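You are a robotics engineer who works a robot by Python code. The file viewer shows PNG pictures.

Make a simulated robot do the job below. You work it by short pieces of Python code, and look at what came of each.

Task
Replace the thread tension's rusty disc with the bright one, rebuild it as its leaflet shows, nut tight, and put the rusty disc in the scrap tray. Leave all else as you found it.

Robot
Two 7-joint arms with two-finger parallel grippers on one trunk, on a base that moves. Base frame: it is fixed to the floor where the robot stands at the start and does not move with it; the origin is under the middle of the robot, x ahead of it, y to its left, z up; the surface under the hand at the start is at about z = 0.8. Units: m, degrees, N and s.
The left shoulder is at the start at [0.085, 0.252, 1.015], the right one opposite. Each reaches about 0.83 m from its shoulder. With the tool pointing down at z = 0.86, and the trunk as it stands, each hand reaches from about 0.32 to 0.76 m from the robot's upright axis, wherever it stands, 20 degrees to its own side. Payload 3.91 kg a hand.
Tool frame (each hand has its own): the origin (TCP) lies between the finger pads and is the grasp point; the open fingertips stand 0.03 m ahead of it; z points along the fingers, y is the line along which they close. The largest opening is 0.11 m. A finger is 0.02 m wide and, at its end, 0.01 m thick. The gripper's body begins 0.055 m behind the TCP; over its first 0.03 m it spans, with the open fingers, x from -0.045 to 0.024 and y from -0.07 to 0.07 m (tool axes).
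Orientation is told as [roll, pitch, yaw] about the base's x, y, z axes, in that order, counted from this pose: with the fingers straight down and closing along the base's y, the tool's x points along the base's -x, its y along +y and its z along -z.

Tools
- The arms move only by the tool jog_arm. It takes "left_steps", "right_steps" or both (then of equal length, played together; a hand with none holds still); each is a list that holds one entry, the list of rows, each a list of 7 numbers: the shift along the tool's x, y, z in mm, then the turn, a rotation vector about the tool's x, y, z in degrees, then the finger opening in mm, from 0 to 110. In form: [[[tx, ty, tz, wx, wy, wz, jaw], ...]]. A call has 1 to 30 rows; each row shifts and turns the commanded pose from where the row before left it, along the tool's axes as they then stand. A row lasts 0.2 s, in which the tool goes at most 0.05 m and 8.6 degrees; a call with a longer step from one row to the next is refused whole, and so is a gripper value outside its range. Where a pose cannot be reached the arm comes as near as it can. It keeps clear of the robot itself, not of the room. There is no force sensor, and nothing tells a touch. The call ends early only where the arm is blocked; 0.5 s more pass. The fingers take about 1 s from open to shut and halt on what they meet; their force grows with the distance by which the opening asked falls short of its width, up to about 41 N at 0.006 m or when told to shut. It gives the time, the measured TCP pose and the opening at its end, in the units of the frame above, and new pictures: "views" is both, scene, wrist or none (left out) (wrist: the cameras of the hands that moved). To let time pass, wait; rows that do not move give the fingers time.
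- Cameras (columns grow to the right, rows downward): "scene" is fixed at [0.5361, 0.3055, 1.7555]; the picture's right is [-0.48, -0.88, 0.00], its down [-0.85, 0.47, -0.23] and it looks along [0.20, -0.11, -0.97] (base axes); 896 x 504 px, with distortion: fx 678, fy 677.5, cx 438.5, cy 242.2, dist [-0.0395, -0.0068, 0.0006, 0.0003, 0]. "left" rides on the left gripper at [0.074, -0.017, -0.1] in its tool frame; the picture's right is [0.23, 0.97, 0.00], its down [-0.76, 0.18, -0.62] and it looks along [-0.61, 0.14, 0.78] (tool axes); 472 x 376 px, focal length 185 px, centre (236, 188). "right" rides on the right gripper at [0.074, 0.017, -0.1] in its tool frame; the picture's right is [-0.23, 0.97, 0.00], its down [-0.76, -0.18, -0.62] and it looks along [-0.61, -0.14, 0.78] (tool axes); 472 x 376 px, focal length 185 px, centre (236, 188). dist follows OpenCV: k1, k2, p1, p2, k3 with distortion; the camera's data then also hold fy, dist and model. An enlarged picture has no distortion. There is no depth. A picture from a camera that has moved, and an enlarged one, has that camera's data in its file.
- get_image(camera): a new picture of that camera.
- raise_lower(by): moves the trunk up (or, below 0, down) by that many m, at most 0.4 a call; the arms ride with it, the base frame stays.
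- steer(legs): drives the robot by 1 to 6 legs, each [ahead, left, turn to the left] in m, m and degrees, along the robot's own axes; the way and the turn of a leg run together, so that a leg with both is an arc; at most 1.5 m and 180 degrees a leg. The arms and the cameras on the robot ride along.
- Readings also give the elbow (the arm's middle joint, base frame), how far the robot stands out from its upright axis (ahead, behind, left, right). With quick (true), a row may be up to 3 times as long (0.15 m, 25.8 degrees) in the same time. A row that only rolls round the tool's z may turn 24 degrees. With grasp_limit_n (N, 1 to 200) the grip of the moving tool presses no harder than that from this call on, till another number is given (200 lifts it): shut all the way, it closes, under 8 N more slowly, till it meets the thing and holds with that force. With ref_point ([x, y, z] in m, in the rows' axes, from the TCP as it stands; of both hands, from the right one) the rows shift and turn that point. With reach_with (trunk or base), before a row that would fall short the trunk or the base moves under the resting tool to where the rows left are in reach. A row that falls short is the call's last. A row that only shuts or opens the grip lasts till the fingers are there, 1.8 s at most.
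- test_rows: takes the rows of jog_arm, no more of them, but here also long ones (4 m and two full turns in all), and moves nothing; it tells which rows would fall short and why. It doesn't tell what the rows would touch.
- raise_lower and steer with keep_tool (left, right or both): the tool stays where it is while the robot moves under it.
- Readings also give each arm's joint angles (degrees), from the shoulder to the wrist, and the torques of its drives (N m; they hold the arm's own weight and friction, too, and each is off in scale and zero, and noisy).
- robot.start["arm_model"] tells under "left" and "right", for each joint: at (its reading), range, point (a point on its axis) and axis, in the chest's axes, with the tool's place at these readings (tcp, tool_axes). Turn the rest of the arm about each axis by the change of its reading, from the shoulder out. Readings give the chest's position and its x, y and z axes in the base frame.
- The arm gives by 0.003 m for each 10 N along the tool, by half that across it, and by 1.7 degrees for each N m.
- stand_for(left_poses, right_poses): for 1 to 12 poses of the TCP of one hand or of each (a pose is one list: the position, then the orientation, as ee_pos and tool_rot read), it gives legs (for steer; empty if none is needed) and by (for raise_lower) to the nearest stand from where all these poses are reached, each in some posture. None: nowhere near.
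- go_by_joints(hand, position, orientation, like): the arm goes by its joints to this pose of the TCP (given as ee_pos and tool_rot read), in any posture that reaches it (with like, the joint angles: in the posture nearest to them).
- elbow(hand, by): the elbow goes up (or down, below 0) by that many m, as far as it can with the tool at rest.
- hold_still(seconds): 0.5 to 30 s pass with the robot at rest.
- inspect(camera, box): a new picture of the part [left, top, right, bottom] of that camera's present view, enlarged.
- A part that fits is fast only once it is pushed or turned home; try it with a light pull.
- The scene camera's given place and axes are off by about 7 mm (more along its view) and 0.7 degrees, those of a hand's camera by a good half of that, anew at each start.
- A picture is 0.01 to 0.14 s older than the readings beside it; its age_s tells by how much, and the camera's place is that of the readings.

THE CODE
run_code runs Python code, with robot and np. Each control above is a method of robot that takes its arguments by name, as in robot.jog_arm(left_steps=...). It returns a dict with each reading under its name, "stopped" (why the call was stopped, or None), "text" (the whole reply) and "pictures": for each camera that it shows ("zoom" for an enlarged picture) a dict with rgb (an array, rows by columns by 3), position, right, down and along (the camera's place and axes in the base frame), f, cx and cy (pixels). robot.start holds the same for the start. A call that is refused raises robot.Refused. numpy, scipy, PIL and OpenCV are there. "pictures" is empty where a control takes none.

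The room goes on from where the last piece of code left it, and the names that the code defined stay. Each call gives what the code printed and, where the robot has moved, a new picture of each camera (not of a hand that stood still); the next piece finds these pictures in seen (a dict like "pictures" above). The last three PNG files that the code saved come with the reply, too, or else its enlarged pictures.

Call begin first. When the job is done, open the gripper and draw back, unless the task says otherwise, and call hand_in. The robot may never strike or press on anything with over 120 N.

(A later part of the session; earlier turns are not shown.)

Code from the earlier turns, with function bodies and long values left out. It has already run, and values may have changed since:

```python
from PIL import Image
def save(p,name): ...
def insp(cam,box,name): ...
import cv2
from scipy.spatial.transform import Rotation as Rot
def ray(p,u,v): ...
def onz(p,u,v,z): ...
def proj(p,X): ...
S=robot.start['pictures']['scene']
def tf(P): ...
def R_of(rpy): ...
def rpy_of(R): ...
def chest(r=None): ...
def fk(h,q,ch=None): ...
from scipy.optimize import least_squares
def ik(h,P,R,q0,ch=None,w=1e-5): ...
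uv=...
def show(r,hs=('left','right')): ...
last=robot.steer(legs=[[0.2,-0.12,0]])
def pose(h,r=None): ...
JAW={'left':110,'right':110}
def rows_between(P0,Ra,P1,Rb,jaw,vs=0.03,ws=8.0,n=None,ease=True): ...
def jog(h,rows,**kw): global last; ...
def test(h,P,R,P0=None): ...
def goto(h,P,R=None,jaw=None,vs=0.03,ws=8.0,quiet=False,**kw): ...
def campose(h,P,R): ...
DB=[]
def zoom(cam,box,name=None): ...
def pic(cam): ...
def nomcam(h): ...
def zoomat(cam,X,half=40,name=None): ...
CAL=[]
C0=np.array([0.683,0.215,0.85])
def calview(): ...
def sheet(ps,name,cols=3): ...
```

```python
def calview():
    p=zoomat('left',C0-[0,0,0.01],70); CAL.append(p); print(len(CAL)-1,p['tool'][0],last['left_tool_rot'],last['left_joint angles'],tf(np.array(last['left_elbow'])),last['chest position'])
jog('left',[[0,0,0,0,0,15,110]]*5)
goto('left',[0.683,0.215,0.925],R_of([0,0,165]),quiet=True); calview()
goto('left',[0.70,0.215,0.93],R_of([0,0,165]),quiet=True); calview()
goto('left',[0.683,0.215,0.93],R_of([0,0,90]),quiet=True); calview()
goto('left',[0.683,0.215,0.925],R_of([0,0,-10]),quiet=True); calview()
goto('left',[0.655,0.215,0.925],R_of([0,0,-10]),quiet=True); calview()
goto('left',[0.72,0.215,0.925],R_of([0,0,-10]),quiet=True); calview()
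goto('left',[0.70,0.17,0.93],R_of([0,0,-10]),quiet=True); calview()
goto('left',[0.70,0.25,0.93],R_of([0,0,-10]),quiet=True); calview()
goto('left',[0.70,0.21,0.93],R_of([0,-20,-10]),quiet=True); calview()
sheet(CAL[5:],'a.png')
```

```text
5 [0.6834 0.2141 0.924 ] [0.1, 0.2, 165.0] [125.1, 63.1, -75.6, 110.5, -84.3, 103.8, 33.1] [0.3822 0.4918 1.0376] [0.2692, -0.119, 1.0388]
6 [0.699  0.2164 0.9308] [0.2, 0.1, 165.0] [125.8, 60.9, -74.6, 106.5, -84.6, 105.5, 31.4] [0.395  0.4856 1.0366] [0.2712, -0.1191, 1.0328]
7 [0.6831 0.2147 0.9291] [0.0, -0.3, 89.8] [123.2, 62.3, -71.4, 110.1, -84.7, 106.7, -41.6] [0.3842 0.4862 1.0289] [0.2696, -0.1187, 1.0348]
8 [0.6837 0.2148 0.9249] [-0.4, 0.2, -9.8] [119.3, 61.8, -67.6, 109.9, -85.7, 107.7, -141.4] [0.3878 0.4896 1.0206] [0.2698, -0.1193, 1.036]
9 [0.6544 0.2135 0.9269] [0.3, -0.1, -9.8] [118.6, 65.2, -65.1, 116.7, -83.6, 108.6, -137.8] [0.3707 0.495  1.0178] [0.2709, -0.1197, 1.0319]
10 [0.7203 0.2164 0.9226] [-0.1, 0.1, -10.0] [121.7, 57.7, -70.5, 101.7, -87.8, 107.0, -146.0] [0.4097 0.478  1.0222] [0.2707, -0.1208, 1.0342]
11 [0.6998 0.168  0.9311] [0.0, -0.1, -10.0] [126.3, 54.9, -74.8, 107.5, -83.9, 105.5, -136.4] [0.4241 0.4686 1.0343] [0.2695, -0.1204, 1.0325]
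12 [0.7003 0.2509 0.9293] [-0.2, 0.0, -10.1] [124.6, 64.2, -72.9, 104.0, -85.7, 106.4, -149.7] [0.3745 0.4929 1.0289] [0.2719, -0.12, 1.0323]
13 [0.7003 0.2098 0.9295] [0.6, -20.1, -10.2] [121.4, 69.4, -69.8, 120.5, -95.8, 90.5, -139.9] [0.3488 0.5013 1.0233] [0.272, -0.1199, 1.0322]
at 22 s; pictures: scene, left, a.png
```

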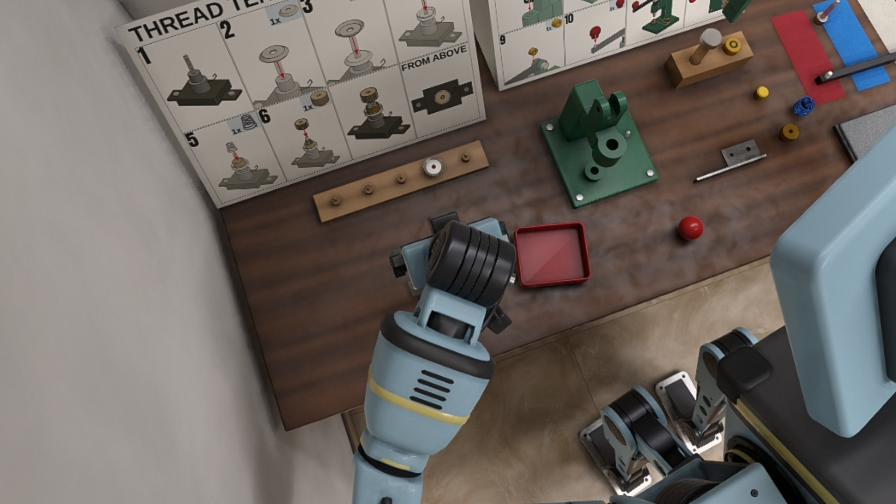

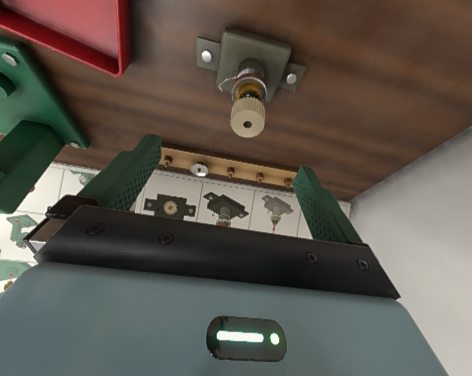

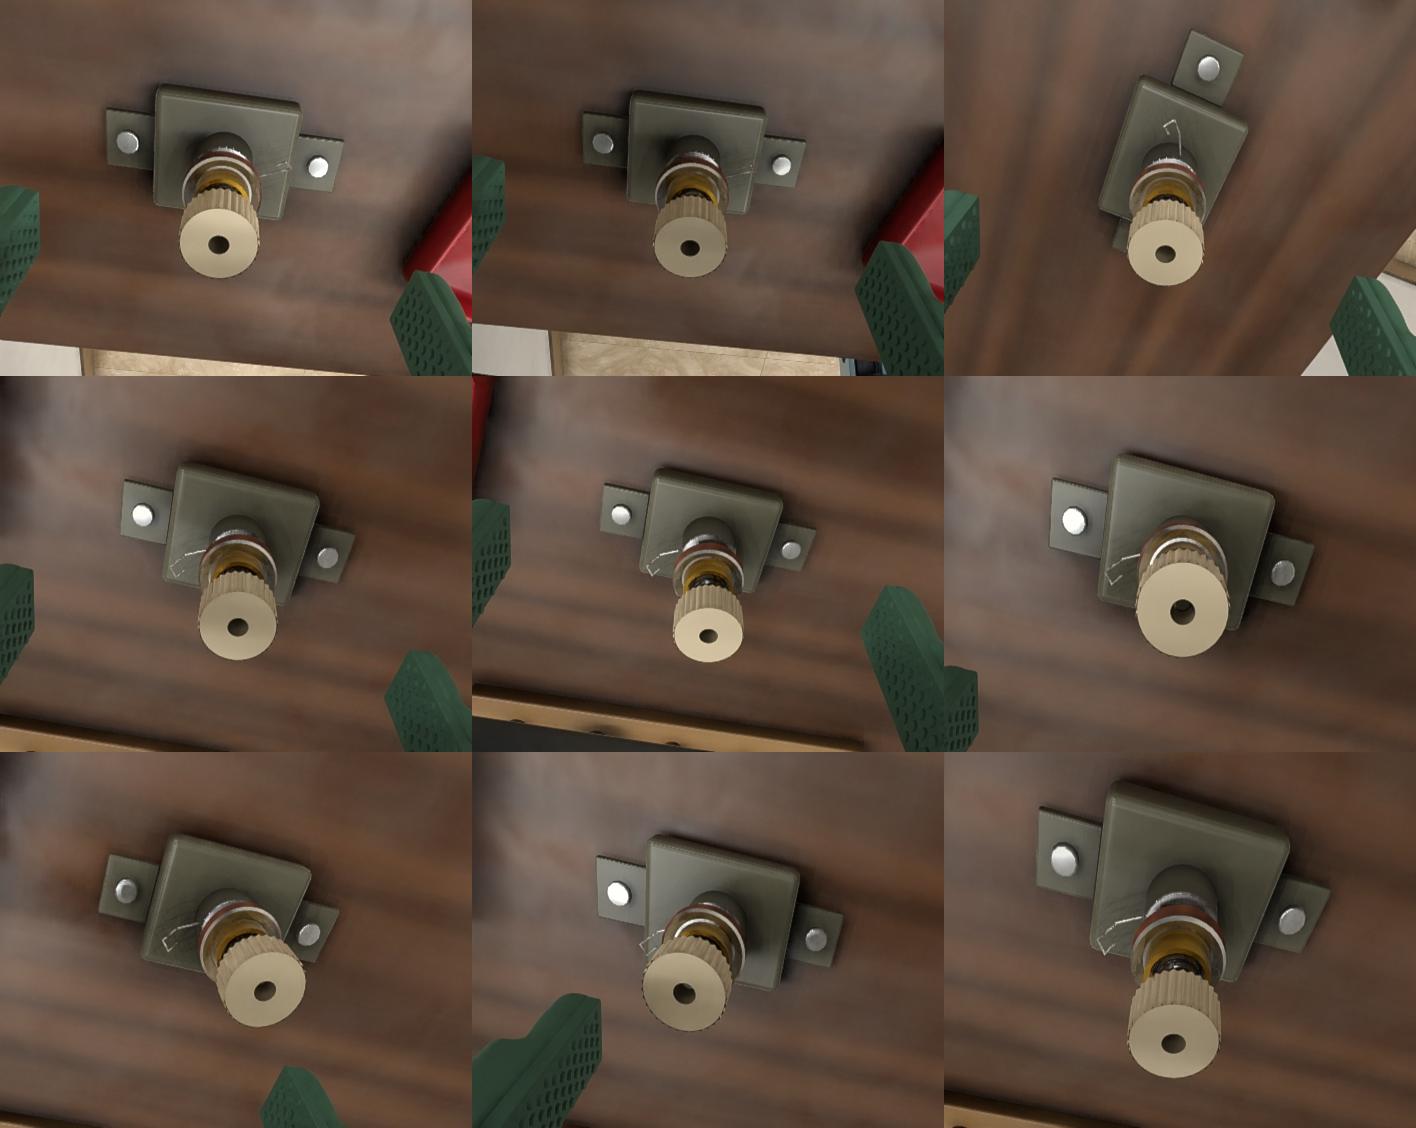

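```python
OBS={0:dict(A=(133,108),B=(332,194),H=(234,242)),1:dict(A=(213,35),H=(225,247)),2:dict(A=(310,79),B=(141,215),H=(215,240)),3:dict(B=(120,98),A=(323,186),H=(221,230)),4:dict(B=(212,15),H=(227,225)),
5:dict(B=(128,142),A=(318,166),H=(219,244)),6:dict(B=(131,142),A=(309,165),H=(218,248)),7:dict(A=(265,68),H=(221,254)),8:dict(A=(143,139),B=(328,181),H=(238,251)),9:dict(A=(149,138),B=(319,174),H=(237,260)),10:dict(A=(130,144),B=(339,196),H=(238,236)),11:dict(A=(126,138),B=(309,181),H=(265,239)),12:dict(A=(146,141),B=(344,187),H=(212,241)),13:dict(A=(120,107),B=(348,167),H=(230,292))}
def camR(p): return np.array([p['right'],p['down'],p['along']]).T
for i,p in enumerate(CAL):
    P,R=p['tool']; print(i,R.T@(p['position']-P),(R.T@camR(p)).T.ravel(),p['f'],p['cx'],p['cy'])
def ba(sp=0.7e-3,sr=0.1,verbose=True):
    n=len(CAL); names=['A','B','H']
    def f(x):
        dm=x[:3]; dr=Rot.from_rotvec(x[3:6]).as_matrix(); pts=dict(zip(names,x[6:15].reshape(3,3))); e=x[15:].reshape(n,6); res=[]
        for i,p in enumerate(CAL):
            P,R=p['tool']; Re=Rot.from_rotvec(e[i,3:]).as_matrix()
            pos=P+e[i,:3]+Re@(p['position']-P+R@dm); Rc=Re@camR(p)@dr
            for k,uv in OBS[i].items():
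                d=Rc.T@(pts[k]-pos); res+=[(p['cx']+p['f']*d[0]/d[2]-uv[0])/0.7,(p['cy']+p['f']*d[1]/d[2]-uv[1])/0.7]
        return np.r_[res,(e[:,:3]/sp).ravel(),(e[:,3:]/np.radians(sr)).ravel(),dm/0.004,x[3:6]/np.radians(0.5)]
    x0=np.r_[np.zeros(6),0.674,0.176,0.805,0.688,0.258,0.805,0.683,0.215,0.87,np.zeros(6*n)]
    s=least_squares(f,x0,x_scale=1e-3); x=s.x
    cov=np.linalg.inv(s.jac.T@s.jac); sd=np.sqrt(np.diag(cov))
    print('cost',2*s.cost,'dm',x[:3]*1e3,sd[:3]*1e3,'dr',np.degrees(x[3:6]),np.degrees(sd[3:6])); print(x[6:15].reshape(3,3),sd[6:15]*1e3)
    if verbose: print(np.c_[x[15:].reshape(n,6)[:,:3]*1e3,np.degrees(x[15:].reshape(n,6)[:,3:])])
    return x
x=ba(); x_=ba(0.1e-3,0.02,False)
```

```text
0 [ 0.0747 -0.0165 -0.1016] [ 0.2258  0.9742  0.0007 -0.7618  0.177  -0.6232 -0.6072  0.1401  0.7821] 631.5 242.8 403.3
1 [ 0.0736 -0.0172 -0.0998] [ 0.2258  0.9741  0.003  -0.7629  0.1787 -0.6214 -0.606   0.1379  0.7835] 631.5 239.4 403.3
2 [ 0.0731 -0.0175 -0.1005] [ 0.2273  0.9738 -0.0017 -0.7623  0.1769 -0.6225 -0.6059  0.1427  0.7827] 627.3 234.3 401.9
3 [ 0.0739 -0.0178 -0.099 ] [ 0.2272  0.9738 -0.0002 -0.7599  0.1771 -0.6254 -0.6091  0.1423  0.7803] 631.5 239.4 403.3
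4 [ 0.0757 -0.0165 -0.0999] [ 0.2285  0.9735  0.0012 -0.7609  0.1794 -0.6237 -0.6073  0.1415  0.7817] 631.5 232.6 403.3
5 [ 0.0726 -0.0177 -0.102 ] [ 0.2279  0.9737  0.0016 -0.7623  0.1794 -0.6219 -0.6058  0.1403  0.783 ] 496.2 240.0 330.3
6 [ 0.0732 -0.0159 -0.0996] [ 0.2284  0.9736  0.0016 -0.7623  0.1798 -0.6219 -0.6058  0.1409  0.783 ] 495.4 233.3 300.6
7 [ 0.0731 -0.0164 -0.1016] [ 0.2295  0.9733  0.0015 -0.7612  0.1803 -0.6229 -0.6065  0.1418  0.7823] 495.4 236.0 335.5
8 [ 0.0736 -0.0179 -0.1009] [ 0.2269  0.9739 -0.0009 -0.7612  0.1766 -0.624  -0.6077  0.1423  0.7814] 496.2 234.7 333.0
9 [ 0.0723 -0.0167 -0.1006] [ 0.2289  0.9735 -0.0008 -0.7613  0.1786 -0.6232 -0.6066  0.1432  0.782 ] 495.4 238.7 268.5
10 [ 0.0739 -0.0175 -0.102 ] [ 0.2268  0.9739  0.0013 -0.7611  0.178  -0.6238 -0.6077  0.1405  0.7816] 496.2 234.7 435.1
11 [ 0.0732 -0.0175 -0.1001] [ 0.2266  0.974   0.0004 -0.7618  0.1775 -0.6229 -0.6067  0.1407  0.7823] 495.4 110.0 373.0
12 [ 0.0737 -0.0166 -0.1011] [ 0.2268  0.9739  0.0002 -0.7613  0.1774 -0.6236 -0.6075  0.1413  0.7817] 495.4 329.9 386.5
13 [ 0.0734 -0.0168 -0.1011] [ 0.2294  0.9733 -0.0007 -0.7618  0.179  -0.6227 -0.6059  0.1434  0.7824] 495.4 198.5 461.5
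cost 39.65485428609398 dm [1.547  2.7059 1.2013] [0.833  0.5092 2.071 ] dr [-0.3372 -0.038   0.17  ] [0.1759 0.2039 0.2377]
[[0.6773 0.1772 0.8086]
 [0.6911 0.259  0.8088]
 [0.6844 0.2181 0.8887]] [0.308  0.3889 2.4405 0.3374 0.439  2.4471 0.2239 0.2126 2.1274]
[[ 0.35    0.1363 -0.0667  0.001  -0.0235  0.0454]
 [-0.4564  0.5544  0.3532  0.003   0.0277 -0.0067]
 [-0.0445 -0.3745 -0.3383 -0.0164  0.0421 -0.0491]
 [ 0.0182  0.418  -0.1363  0.041  -0.0322  0.0375]
 [-0.6789 -0.5186  0.5186  0.0076  0.0189  0.003 ]
 [ 0.189  -0.329  -0.125  -0.0213  0.0079 -0.0311]
 [-0.1216  0.1555  0.1492  0.0022  0.0262  0.0121]
 [ 0.916  -0.6448 -0.3917 -0.0123 -0.0401  0.0127]
 [ 0.2428  0.1048  0.3751 -0.0006  0.0213 -0.0058]
 [-1.477  -0.1686 -0.6801 -0.003   0.0668  0.0178]
 [-0.1682  0.2094 -0.2969 -0.0106 -0.0107  0.0014]
 [ 0.5707  1.2687  0.9498  0.0378 -0.0339 -0.0431]
 [ 0.5536 -0.4551 -0.0671 -0.0053 -0.0216  0.0271]
 [ 0.1064 -0.3566 -0.2437 -0.004  -0.0336 -0.0314]]
cost 352.626007514458 dm [1.9354 2.6976 1.0536] [0.4417 0.2505 0.6336] dr [-0.3796 -0.0974  0.3118] [0.124  0.0862 0.0928]
[[0.6771 0.1771 0.8082]
 [0.6913 0.2592 0.808 ]
 [0.6844 0.2181 0.8883]] [0.1133 0.1297 0.6187 0.1282 0.1471 0.6303 0.0727 0.068  0.6123]
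at 22 s; pictures: none, as the robot has not moved
```

```python
def holec(p,uv,r=16):
    im=p['rgb'].astype(float).mean(2); u,v=uv
    for _ in range(3):
        yy,xx=np.mgrid[:im.shape[0],:im.shape[1]]; d=np.hypot(xx-u,yy-v)
        bg=np.median(im[(d>r)&(d<r+4)]); w=np.clip((bg*0.85-im)/(bg*0.2),0,1)*(d<r)
        u,v=(w*xx).sum()/w.sum(),(w*yy).sum()/w.sum()
    return np.array([u,v])
NUT=np.array([0.6844,0.2181,0.8887])
goto('left',[0.6844,0.2181,0.935],R_of([0,0,-10]),quiet=True)
box=[195,110,275,174]
for k in range(7):
    r=robot.inspect(camera='left',box=box); p=r['pictures']['zoom']
    if k==0: save(p,'a.png'); uv=proj(p,NUT); print(uv, r.keys())
    print(k,r.get('time'),holec(p,uv,32),p['position'],last['left_ee_pos'],last['left_tool_rot'],last['chest position'])
    if k<3: last=robot.hold_still(seconds=0.7)
    else: jog('left',[[0,0,0,0,0,0,110]]*2)
```

```text
[231.8496 238.4619] dict_keys(['stopped', 'text', '5.88 times; it has an f, cx and cy of its own', 'pictures'])
0 None [221.3615 237.5262] [0.6087 0.2163 1.0382] [0.685, 0.2175, 0.9365] [-0.4, 0.1, -10.0] [0.2698, -0.119, 1.0368]
1 None [222.3707 238.8476] [0.6083 0.216  1.0379] [0.6847, 0.2173, 0.9364] [-0.3, -0.1, -10.0] [0.2698, -0.119, 1.0369]
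2 None [221.9016 238.699 ] [0.6083 0.2161 1.0379] [0.6847, 0.2174, 0.9364] [-0.3, -0.1, -9.9] [0.2698, -0.119, 1.0369]
3 None [222.0829 238.6117] [0.6083 0.2161 1.0379] [0.6847, 0.2174, 0.9365] [-0.4, 0.0, -10.0] [0.2698, -0.119, 1.0369]
4 None [222.2138 238.6111] [0.6083 0.2161 1.0379] [0.6847, 0.2174, 0.9365] [-0.4, 0.0, -10.0] [0.2698, -0.119, 1.0369]
5 None [222.3364 238.5491] [0.6083 0.2161 1.0379] [0.6847, 0.2173, 0.9365] [-0.4, 0.0, -10.0] [0.2698, -0.119, 1.0369]
6 None [222.2996 238.6186] [0.6083 0.2161 1.0379] [0.6847, 0.2174, 0.9365] [-0.4, 0.0, -10.0] [0.2698, -0.119, 1.0369]
at 27 s; pictures: scene, left, a.png
```

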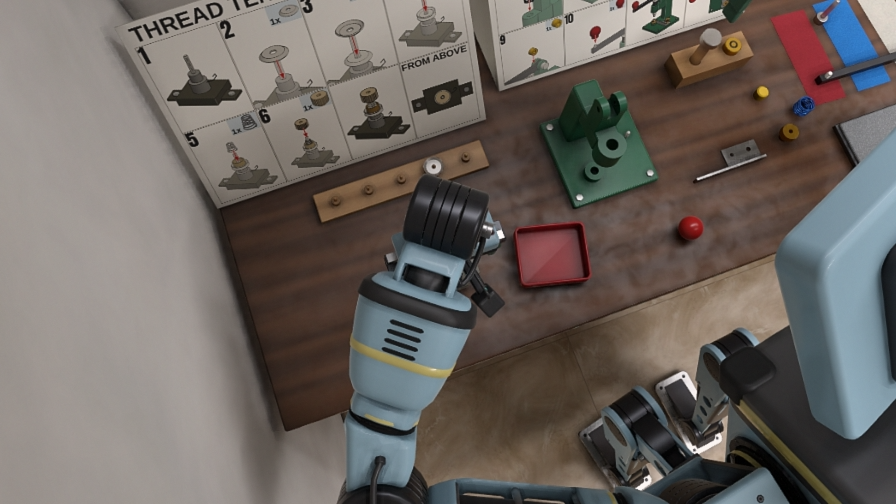

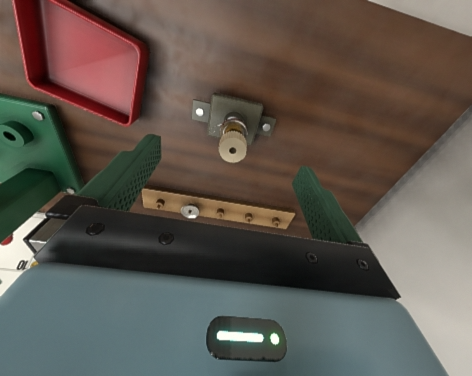

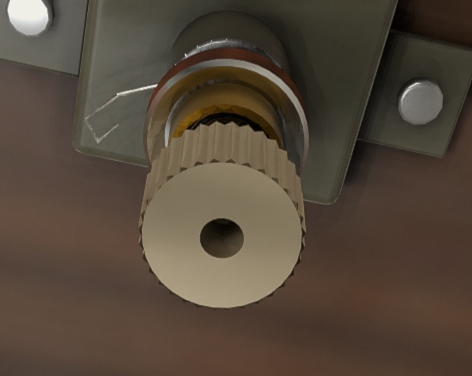

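```python
CMD={h:pose(h) for h in ['left','right']}
CMD['left']=(np.array([0.6844,0.2181,0.936]),R_of([-0.3,0,-10]))
LOG=[]
def apply_rows(h,rows):
    P,R=CMD[h]
    for r in rows:
        P=P+R@np.array(r[:3])/1000; R=R@Rot.from_rotvec(r[3:6],degrees=True).as_matrix()
    CMD[h]=(P,R); JAW[h]=rows[-1][6]
def jog(h,rows,**kw):
    global last
    rows=[[float(x) for x in r] for r in rows]
    for i in range(0,len(rows),30):
        last=robot.jog_arm(**{h+'_steps':[rows[i:i+30]]},**kw)
        apply_rows(h,rows[i:i+30])
        p,r=pose(h); e=p-CMD[h][0]; er=np.degrees(Rot.from_matrix(r@CMD[h][1].T).as_rotvec())
        LOG.append((h,CMD[h][0].copy(),e,er))
        if last['stopped'] or 'short' in last['text']:
            print('STOPPED/SHORT',last['stopped'],last['text'][:400]); raise RuntimeError('stopped')
    return last
def err(h):
    p,r=pose(h); return (p-CMD[h][0])*1000,np.degrees(Rot.from_matrix(r@CMD[h][1].T).as_rotvec())
def goto(h,P=None,R=None,jaw=None,vs=0.03,ws=8.0,quiet=False,settle=1,**kw):
    p,r=CMD[h]
    if R is None: R=r
    if P is None: P=p
    if jaw is not None: JAW[h]=jaw
    P=np.array(P,float)
    jog(h,rows_between(p,r,P,R,JAW[h],vs,ws)+[[0,0,0,0,0,0,JAW[h]]]*settle,**kw)
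    if not quiet: print(h,'cmd',CMD[h][0],'err',*err(h),'open',last[h+'_opening'],'q',last[h+'_joint angles'],'elbT',tf(np.array(last[h+'_elbow'])),'chest z',last['chest position'][2])
    return last
def rel(h,d,**kw): return goto(h,CMD[h][0]+np.array(d)/1000,**kw)
def chk():
    p=robot.inspect(camera='left',box=box)['pictures']['zoom']; print('   hole',holec(p,[222,238],32),err('left'),last['chest position'])
H0=CMD['left'][0].copy(); RH0=CMD['left'][1].copy()
for d in [(30,0,0),(-30,0,0),(0,30,0),(0,-30,0),(0,0,30),(100,-60,20)]:
    rel('left',d,quiet=True); goto('left',H0,quiet=True); chk()
for d in [(0.5,0,0),(0.5,0,0),(-0.5,0,0),(-0.5,0,0),(0,0.5,0),(0,0.5,0),(0,-0.5,0),(0,-0.5,0)]:
    rel('left',d,quiet=True); chk()
```

```text
hole [223.6269 237.0292] (array([ 0.3,  0.9, -0.3]), array([-0.1158, -0.0812,  0.0999])) [0.2714, -0.1189, 1.0263]
   hole [237.9577 244.564 ] (array([-0.5, -2.6,  1.2]), array([-0.0812,  0.1158,  0.1001])) [0.2714, -0.1184, 1.0273]
   hole [236.5586 242.6742] (array([-1. , -2. ,  0.3]), array([0. , 0. , 0.1])) [0.2714, -0.1193, 1.0234]
   hole [230.523  240.2326] (array([-0.8, -0.7,  1.3]), array([-0.0985,  0.0174, -0.    ])) [0.272, -0.1209, 1.0235]
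   hole [223.2559 239.8609] (array([ 0.6, -0.3,  0.7]), array([0., 0., 0.])) [0.2715, -0.1204, 1.0279]
   hole [224.4664 244.1297] (array([-0.2, -1.2, -2.3]), array([-0.0985,  0.0175, -0.1   ])) [0.2709, -0.1195, 1.0283]
   hole [226.0354 237.5901] (array([ 0.2, -1. , -1.4]), array([-0.0985,  0.0174, -0.    ])) [0.2707, -0.1194, 1.0283]
   hole [221.0855 233.5989] (array([ 0.2,  0.1, -0.8]), array([-0.0985,  0.0175, -0.1   ])) [0.2706, -0.1194, 1.0283]
   hole [220.1997 234.3286] (array([ 0.7,  0.2, -0.9]), array([-0.0985,  0.0175, -0.1   ])) [0.2706, -0.1194, 1.0283]
   hole [216.399  239.4685] (array([ 0.2,  1.1, -0.8]), array([ 0.1158,  0.0811, -0.0001])) [0.2706, -0.1194, 1.0283]
   hole [216.0276 237.3581] (array([-0.5,  0.8, -0.7]), array([-0.1158, -0.0812,  0.0999])) [0.2706, -0.1194, 1.0283]
   hole [216.4846 236.8496] (array([-0.5,  0.2, -0.7]), array([-0.1158, -0.0812,  0.0999])) [0.2706, -0.1194, 1.0283]
   hole [216.7441 236.8615] (array([-0.5,  0.7, -0.7]), array([-0.1158, -0.0811, -0.0001])) [0.2706, -0.1194, 1.0283]
   hole [220.0335 231.8167] (array([ 0.8, -0.3,  0. ]), array([-0.1158, -0.0812,  0.0999])) [0.2707, -0.1194, 1.0283]
at 41 s; pictures: scene, 100_zoom.png, 102_zoom.png, 104_zoom.png
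```

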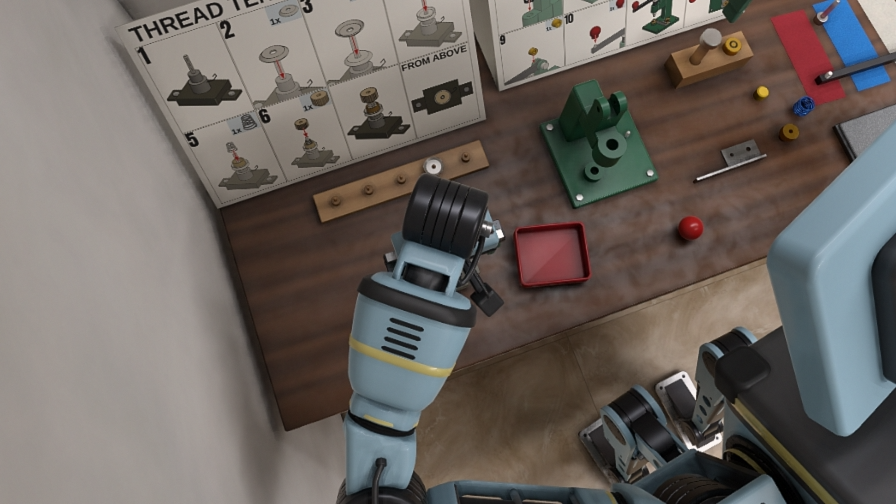

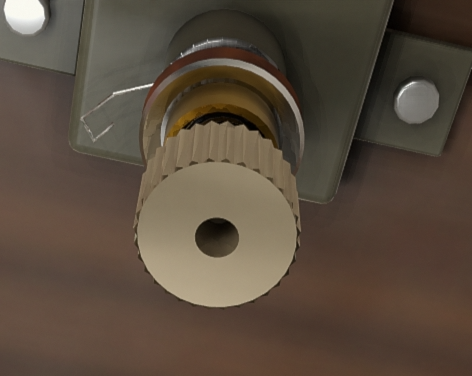

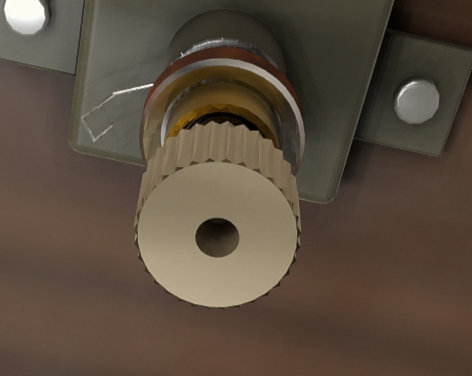

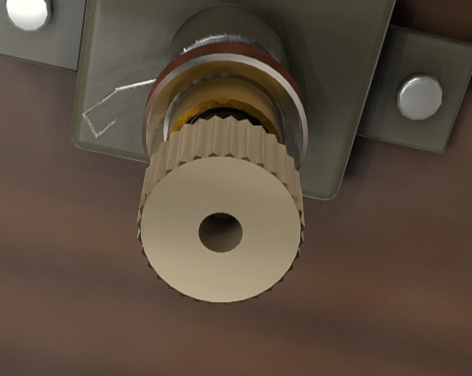

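```python
def test(h,wps):
    p,r=CMD[h]; rows=[]
    for P,R in wps:
        P=np.array(P,float); rows+=rows_between(p,r,P,R,JAW[h],vs=.1,ws=25); p,r=P,R
    return robot.test_rows(**{h+'_steps':[rows]})['text']
for n,(u,v,z) in dict(boss=(611,145,.87),fork=(618,100,.97),col=(585,92,.95),c1=(580,204,.81),c2=(657,178,.81),c3=(541,124,.81),t1=(515,228,.82),t2=(583,223,.82),t3=(591,281,.82),t4=(522,287,.82),ball=(691,228,.815)).items(): print(n,onz(S,u,v,z))
q=last['right_joint angles']
for P,rpy in [([0.62,-0.15,1.03],[0,-20,35]),([0.62,0.0,0.97],[0,-50,65]),([0.635,0.075,0.89],[0,-50,65]),([0.635,0.075,0.89],[0,-50,75])]:
    q,e,el=ik('right',np.array(P),R_of(rpy),q); print(P,rpy,q,e,el)
print(test('right',[([0.62,-0.15,1.03],R_of([0,-20,35])),([0.62,0.0,0.97],R_of([0,-50,65])),([0.635,0.075,0.89],R_of([0,-50,65]))]))
```

```text
boss [ 0.7215 -0.0707  0.87  ]
fork [ 0.7473 -0.0683  0.97  ]
col [ 0.7826 -0.0462  0.95  ]
c1 [ 0.6785 -0.0077  0.81  ]
c2 [ 0.6577 -0.1283  0.81  ]
c3 [ 0.8129 -0.0219  0.81  ]
t1 [0.6914 0.0956 0.82  ]
t2 [0.6509 0.0067 0.82  ]
t3 [0.5738 0.0409 0.82  ]
t4 [0.6133 0.1299 0.82  ]
ball [ 0.5699 -0.1279  0.815 ]
[0.62, -0.15, 1.03] [0, -20, 35] [ 135.7711   21.9386  -64.8113  117.0762  -85.0184  101.616  -118.4703] 1.420661867491238e-06 [ 0.5977 -0.4706  1.0901]
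[0.62, 0.0, 0.97] [0, -50, 65] [ 120.866    13.5383  -72.3677  120.6327 -118.2644   68.6714 -136.1533] 1.9903401067400656e-06 [ 0.6172 -0.4215  1.0033]
[0.635, 0.075, 0.89] [0, -50, 65] [ 113.8297    2.7436  -81.3364  107.9529 -130.7523   62.274  -136.2402] 7.28863563014128e-07 [ 0.6157 -0.3577  0.9577]
[0.635, 0.075, 0.89] [0, -50, 75] [ 113.9385    4.6529  -80.7162  105.4824 -120.6878   55.5594 -150.8549] 1.3493048711425693e-06 [ 0.6161 -0.3689  0.9586]
every row is in reach
at 41 s; pictures: scene
```

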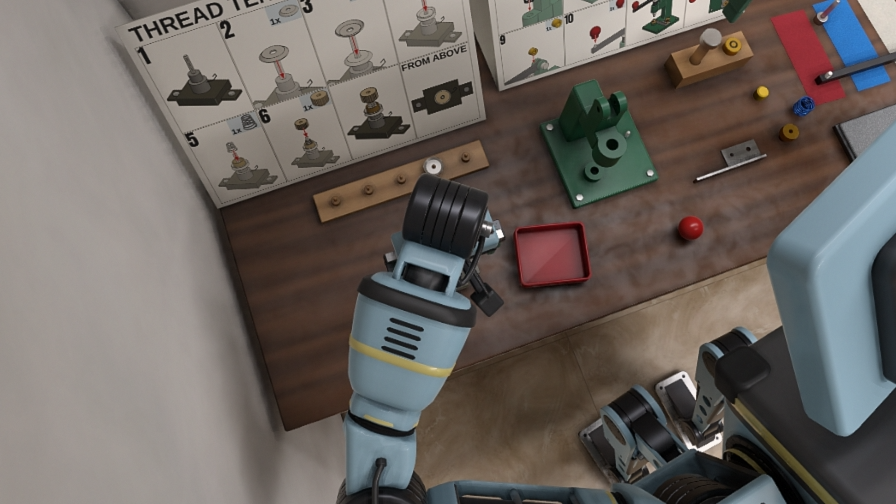

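```python
goto('right',[0.62,-0.15,1.03],R_of([0,-20,35]))
goto('right',[0.61,0.0,0.97],R_of([0,-50,65]))
print(err('left'))
```

```text
right cmd [ 0.62 -0.15  1.03] err [-0.5 -0.4  0.6] [-0.   0.  -0.1] open 0.1099 q [146.2, 25.0, -75.6, 116.9, -79.3, 91.3, -119.7] elbT [ 0.6527 -0.3807  1.1369] chest z 1.0277
right cmd [0.61 0.   0.97] err [-0.1 -1.  -2.5] [ 0.0999 -0.2589 -0.2301] open 0.1099 q [131.0, 15.3, -80.6, 122.7, -116.6, 61.0, -128.5] elbT [ 0.6813 -0.3137  1.0512] chest z 1.0239
(array([ 0.3, -0.4,  0. ]), array([0., 0., 0.]))
at 44 s; pictures: scene, right
```

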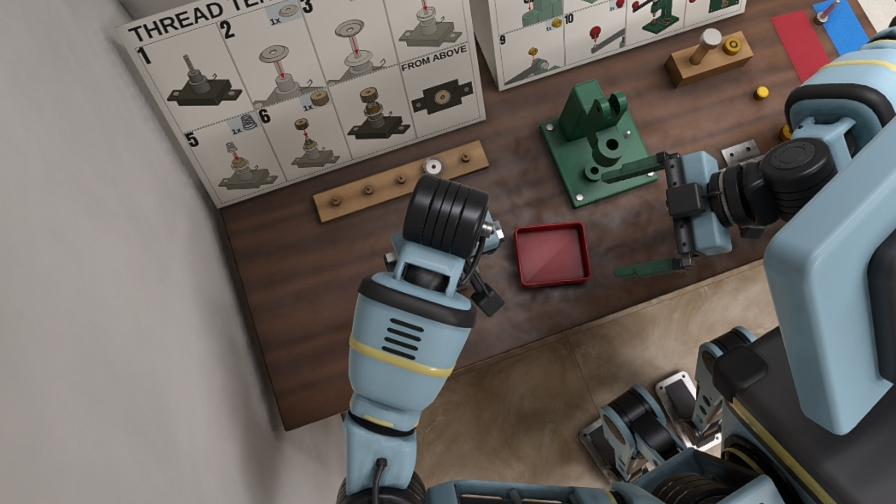

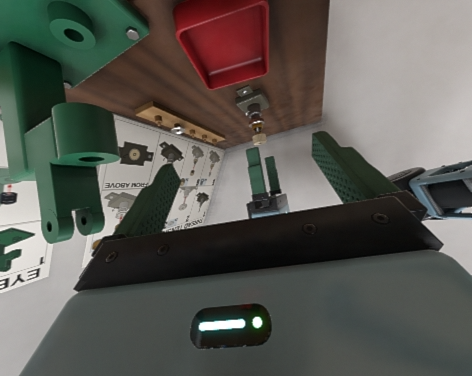

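```python
def flipshow(p,name,scale=2):
    im=p['rgb'][::-1,::-1]; im=cv2.resize(np.ascontiguousarray(im),None,fx=scale,fy=scale,interpolation=cv2.INTER_CUBIC); Image.fromarray(im).save(name)
goto('right',[0.625,0.085,0.90],R_of([0,-50,70]))
flipshow(zoomat('right',[0.6844,0.2181,0.875],55),'a.png')
flipshow(zoom('right',[90,130,220,240]),'b.png')
```

```text
right cmd [0.625 0.085 0.9  ] err [ 0.4  0.5 -0.4] [-0.21    0.0073  0.2235] open 0.1099 q [124.0, 2.2, -87.7, 106.7, -123.1, 52.9, -135.2] elbT [ 0.6742 -0.2419  1.0079] chest z 1.0239
at 46 s; pictures: scene, right, a.png, b.png
```

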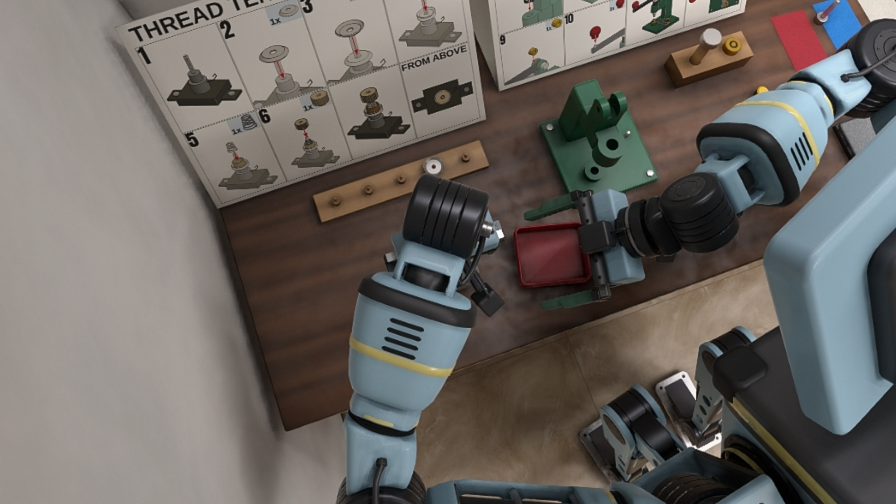

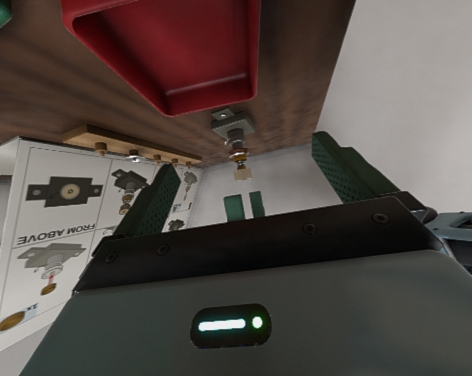

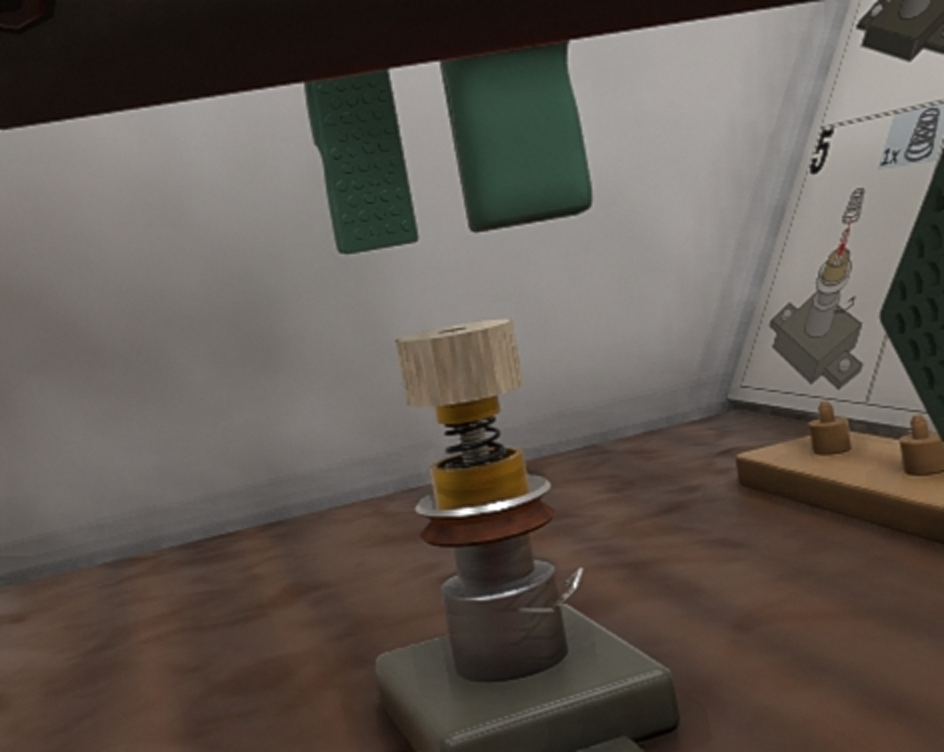

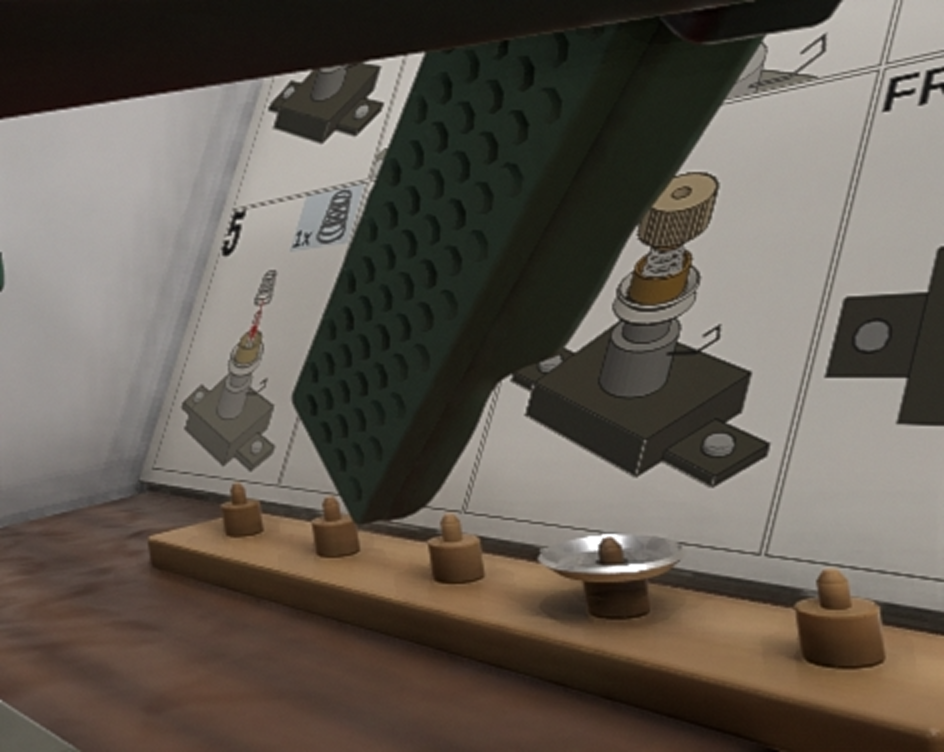

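```python
from PIL import ImageDraw
DM={'left':(x[:3].copy(),Rot.from_rotvec(x[3:6]).as_matrix()),'right':(np.zeros(3),np.eye(3))}
MNT={}
for h,s in (('left',-1),('right',1)):
    Rm=np.array([[-0.2278*s,0.9737,0],[-0.7617,-0.1782*s,-0.6229],[-0.6065,-0.1419*s,0.7823]]).T
    U,_,Vt=np.linalg.svd(Rm); MNT[h]=(np.array([0.0735,0.017*s,-0.1008]),U@Vt)
def calcam(p,tool=None):
    h=p['cam']; P,R=tool if tool is not None else p['tool']
    q=dict(p); q['position']=P+R@(MNT[h][0]+DM[h][0]); Rc=R@MNT[h][1]@DM[h][1]
    q['right'],q['down'],q['along']=Rc.T; return q
def warp(c,O,ex,ey,W,H,s):
    xs=np.arange(W[0],W[1],s); ys=np.arange(H[1],H[0],-s); XX,YY=np.meshgrid(xs,ys)
    D=O+XX[...,None]*ex/1000+YY[...,None]*ey/1000-c['position']; z=D@c['along']
    u=c['cx']+c['f']*(D@c['right'])/z; v=c['cy']+c['f']*(D@c['down'])/z
    return cv2.remap(c['rgb'],u.astype(np.float32),v.astype(np.float32),cv2.INTER_CUBIC)
def grid(im,W,H,s,step=5,off=(0,0)):
    I=Image.fromarray(im); d=ImageDraw.Draw(I,'RGBA')
    for a in np.arange(np.ceil((W[0]+off[0])/step)*step,W[1]+off[0],step):
        u=(a-off[0]-W[0])/s; d.line([u,0,u,I.size[1]],fill=(0,255,255,90 if a==0 else 35)); d.text((u+2,2),'%d'%a,fill=(255,255,0))
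    for b in np.arange(np.ceil((H[0]+off[1])/step)*step,H[1]+off[1],step):
        v=(H[1]-(b-off[1]))/s; d.line([0,v,I.size[0],v],fill=(0,255,255,35)); d.text((2,v-11),'%d'%b,fill=(255,255,0))
    return np.array(I)
def side(X,W=(-30,30),H=(-30,30),s=0.1,half=32,name=None,h='right',p=None):
    X=np.array(X,float)
    if p is None: p=zoomat(h,X,half)
    c=calcam(p,CMD[h])
    d=X-c['position']; d[2]=0; d/=np.linalg.norm(d); ex=np.array([d[1],-d[0],0])
    im=warp(c,X,ex,np.array([0,0,1.]),W,H,s); g=grid(im,W,H,s,off=(0,X[2]*1000))
    if name: Image.fromarray(g).save(name)
    return dict(im=im,g=g,ex=ex,c=c,W=W,H=H,s=s,X=X)
POST=np.array([0.6844,0.2181])
sv=side([*POST,0.868],(-30,30),(-42,42),0.08,name='a.png'); print(sv['ex'],sv['c']['position'])
flipshow(zoom('right',[0,130,160,340]),'b.png')
```

```text
[ 0.9005 -0.4348  0.    ] [ 0.5665 -0.0261  0.9085]
at 46 s; pictures: a.png, b.png
```

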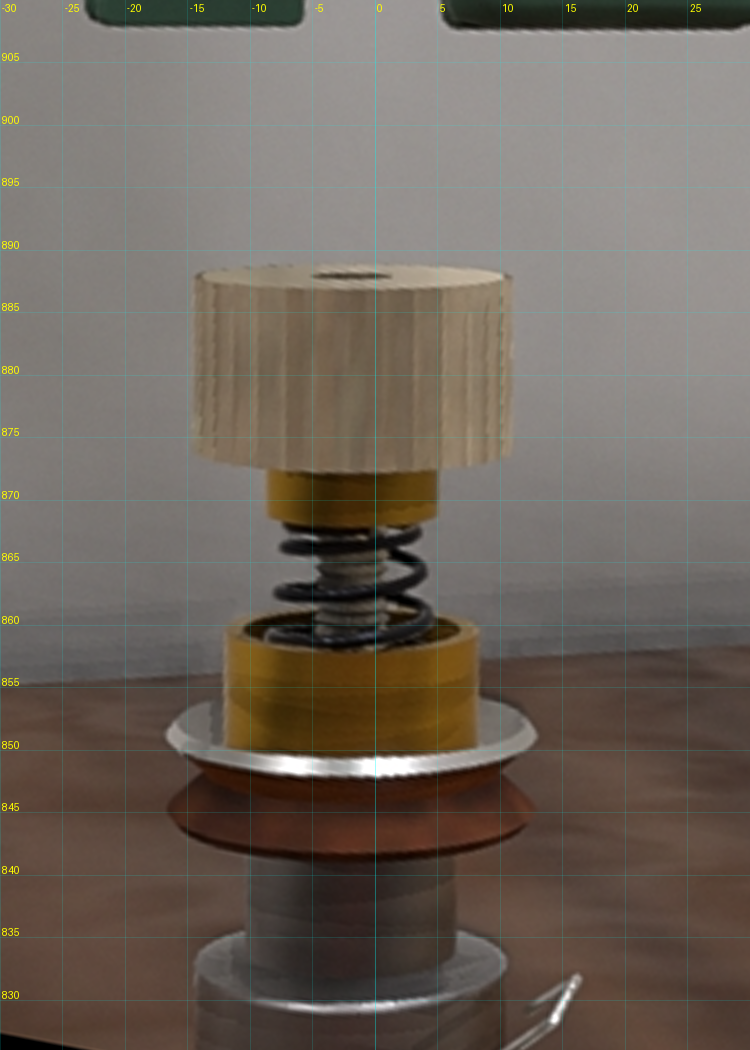

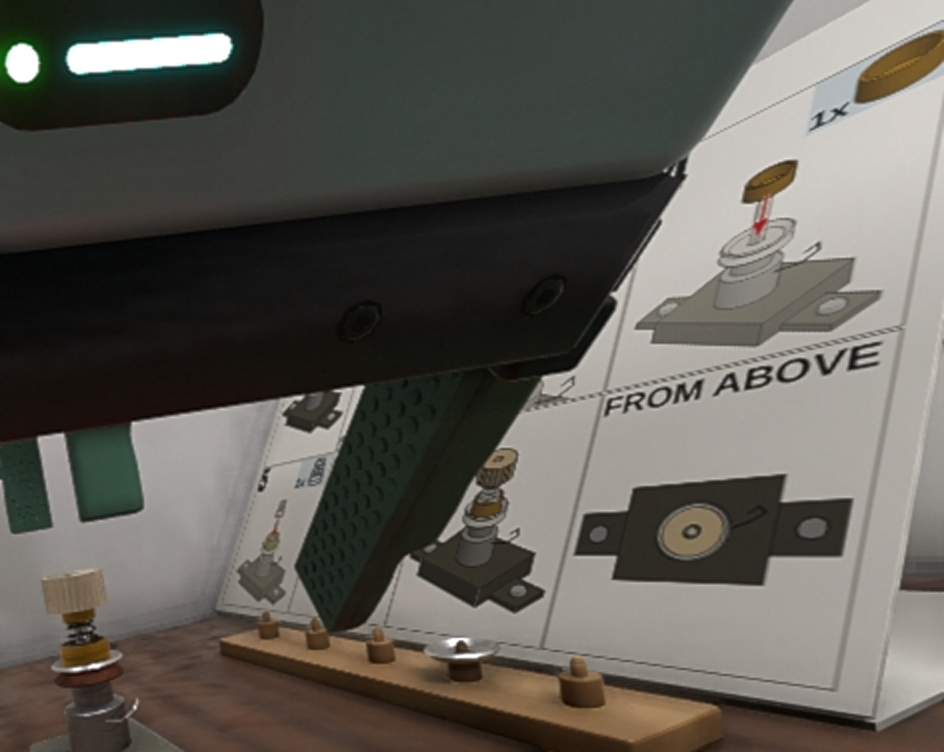

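```python
YW=-25
def top(X,W=(-30,30),H=(-30,30),s=0.1,half=32,name=None,h='left',p=None):
    # view on the horizontal plane through X, axes: right = -tool y , up = -tool x (ahead)
    X=np.array(X,float)
    if p is None: p=zoomat(h,X,half)
    c=calcam(p,CMD[h]); R=CMD[h][1]
    ex=-R[:,1].copy(); ex[2]=0; ex/=np.linalg.norm(ex); ey=np.cross([0,0,1],ex)
    im=warp(c,X,ex,ey,W,H,s); g=grid(im,W,H,s)
    if name: Image.fromarray(g).save(name)
    return dict(im=im,g=g,ex=ex,ey=ey,c=c,W=W,H=H,s=s,X=X)
goto('left',[*POST,0.921],R_of([0,0,YW]),jaw=42,settle=4)
sv=side([*POST,0.875],(-30,30),(-30,30),0.08); tv=top([*POST,0.8887],s=0.08,half=40)
sheet([sv['g'],tv['g']],'a.png',2)
```

```text
left cmd [0.6844 0.2181 0.921 ] err [-0.4  1.   0.2] [-0.0485  0.1329  0.1001] open 0.0418 q [130.0, 63.7, -79.4, 110.0, -82.5, 103.4, -157.6] elbT [0.3774 0.4918 1.0343] chest z 1.027
at 47 s; pictures: scene, left, a.png
```

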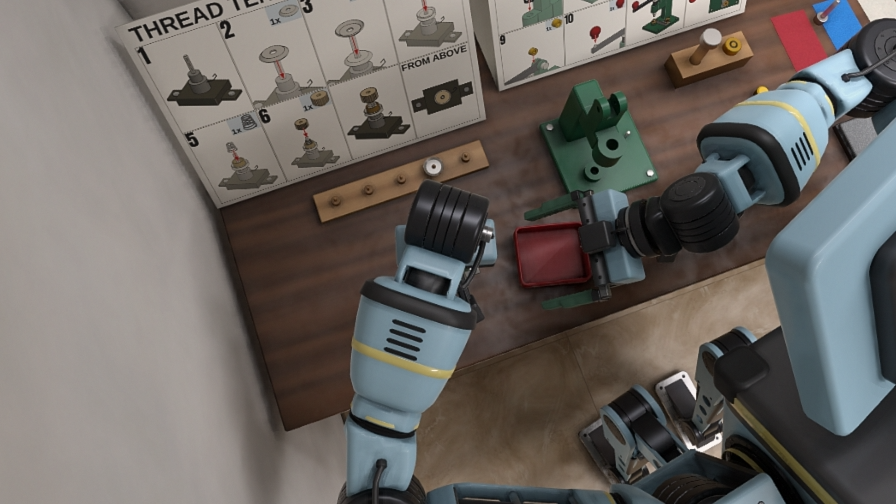

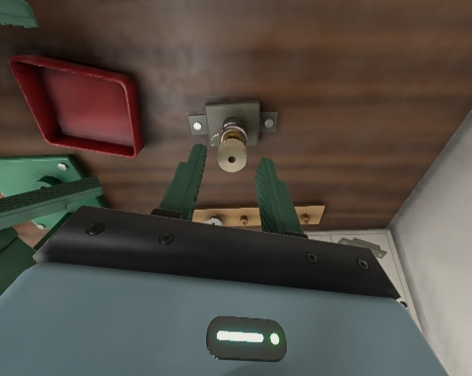

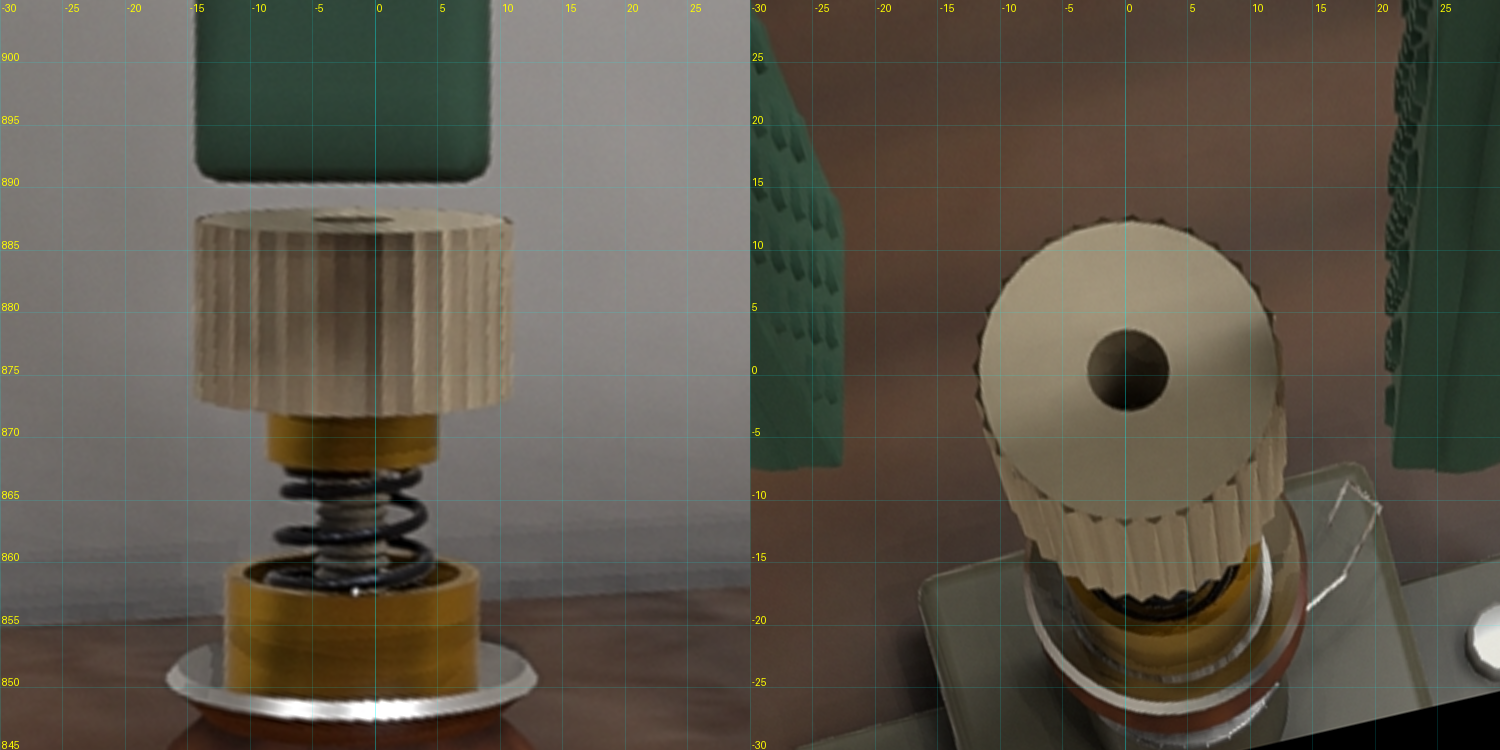

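```python
def grip(h,w,n=4,**kw):
    JAW[h]=w; jog(h,[[0,0,0,0,0,0,w]]*n,**kw); print(h,'opening',last[h+'_opening'])
POST=POST+0.0004*tv['ey'][:2]
goto('left',[*POST,0.9045],vs=0.008)
grip('left',0,3)
s0=side([*POST,0.875],(-30,30),(-30,30),0.1); t0=top([*POST,0.8887],s=0.1,half=40)
print(last['left_joint torques'])
for k in range(3):
    jog('left',[[0,0,0,0,0,-6,0]]*5); print(err('left'),last['left_opening'],last['left_joint torques'])
s1=side([*POST,0.875],(-30,30),(-30,30),0.1); t1=top([*POST,0.8887],s=0.1,half=40)
sheet([s0['g'],t0['g'],s1['g'],t1['g']],'a.png',2)
```

```text
left cmd [0.6848 0.2179 0.9045] err [-0.2625 -0.331   1.2   ] [0.0422 0.0907 0.1   ] open 0.0418 q [128.2, 64.1, -80.0, 110.7, -83.9, 101.6, -157.6] elbT [0.3776 0.4934 1.0292] chest z 1.027
left opening 0.0236
[13.17, -1.74, 7.61, -0.17, -0.06, 0.18, 0.03]
(array([-0.2625, -0.331 ,  1.4   ]), array([-0.0089,  0.0996,  0.2   ])) 0.0236 [12.87, -0.97, 7.88, -0.12, -0.03, 0.0, 0.0]
(array([-0.2625, -0.331 ,  1.5   ]), array([-0.0819, -0.0574, -0.    ])) 0.0236 [11.6, -1.77, 6.69, -0.03, 0.08, 0.2, -0.01]
(array([-0.3625, -0.331 ,  1.6   ]), array([-0.2235, -0.0063,  0.1002])) 0.0236 [11.13, -1.39, 7.15, -0.49, 0.18, 0.0, 0.03]
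at 53 s; pictures: scene, left, a.png
```

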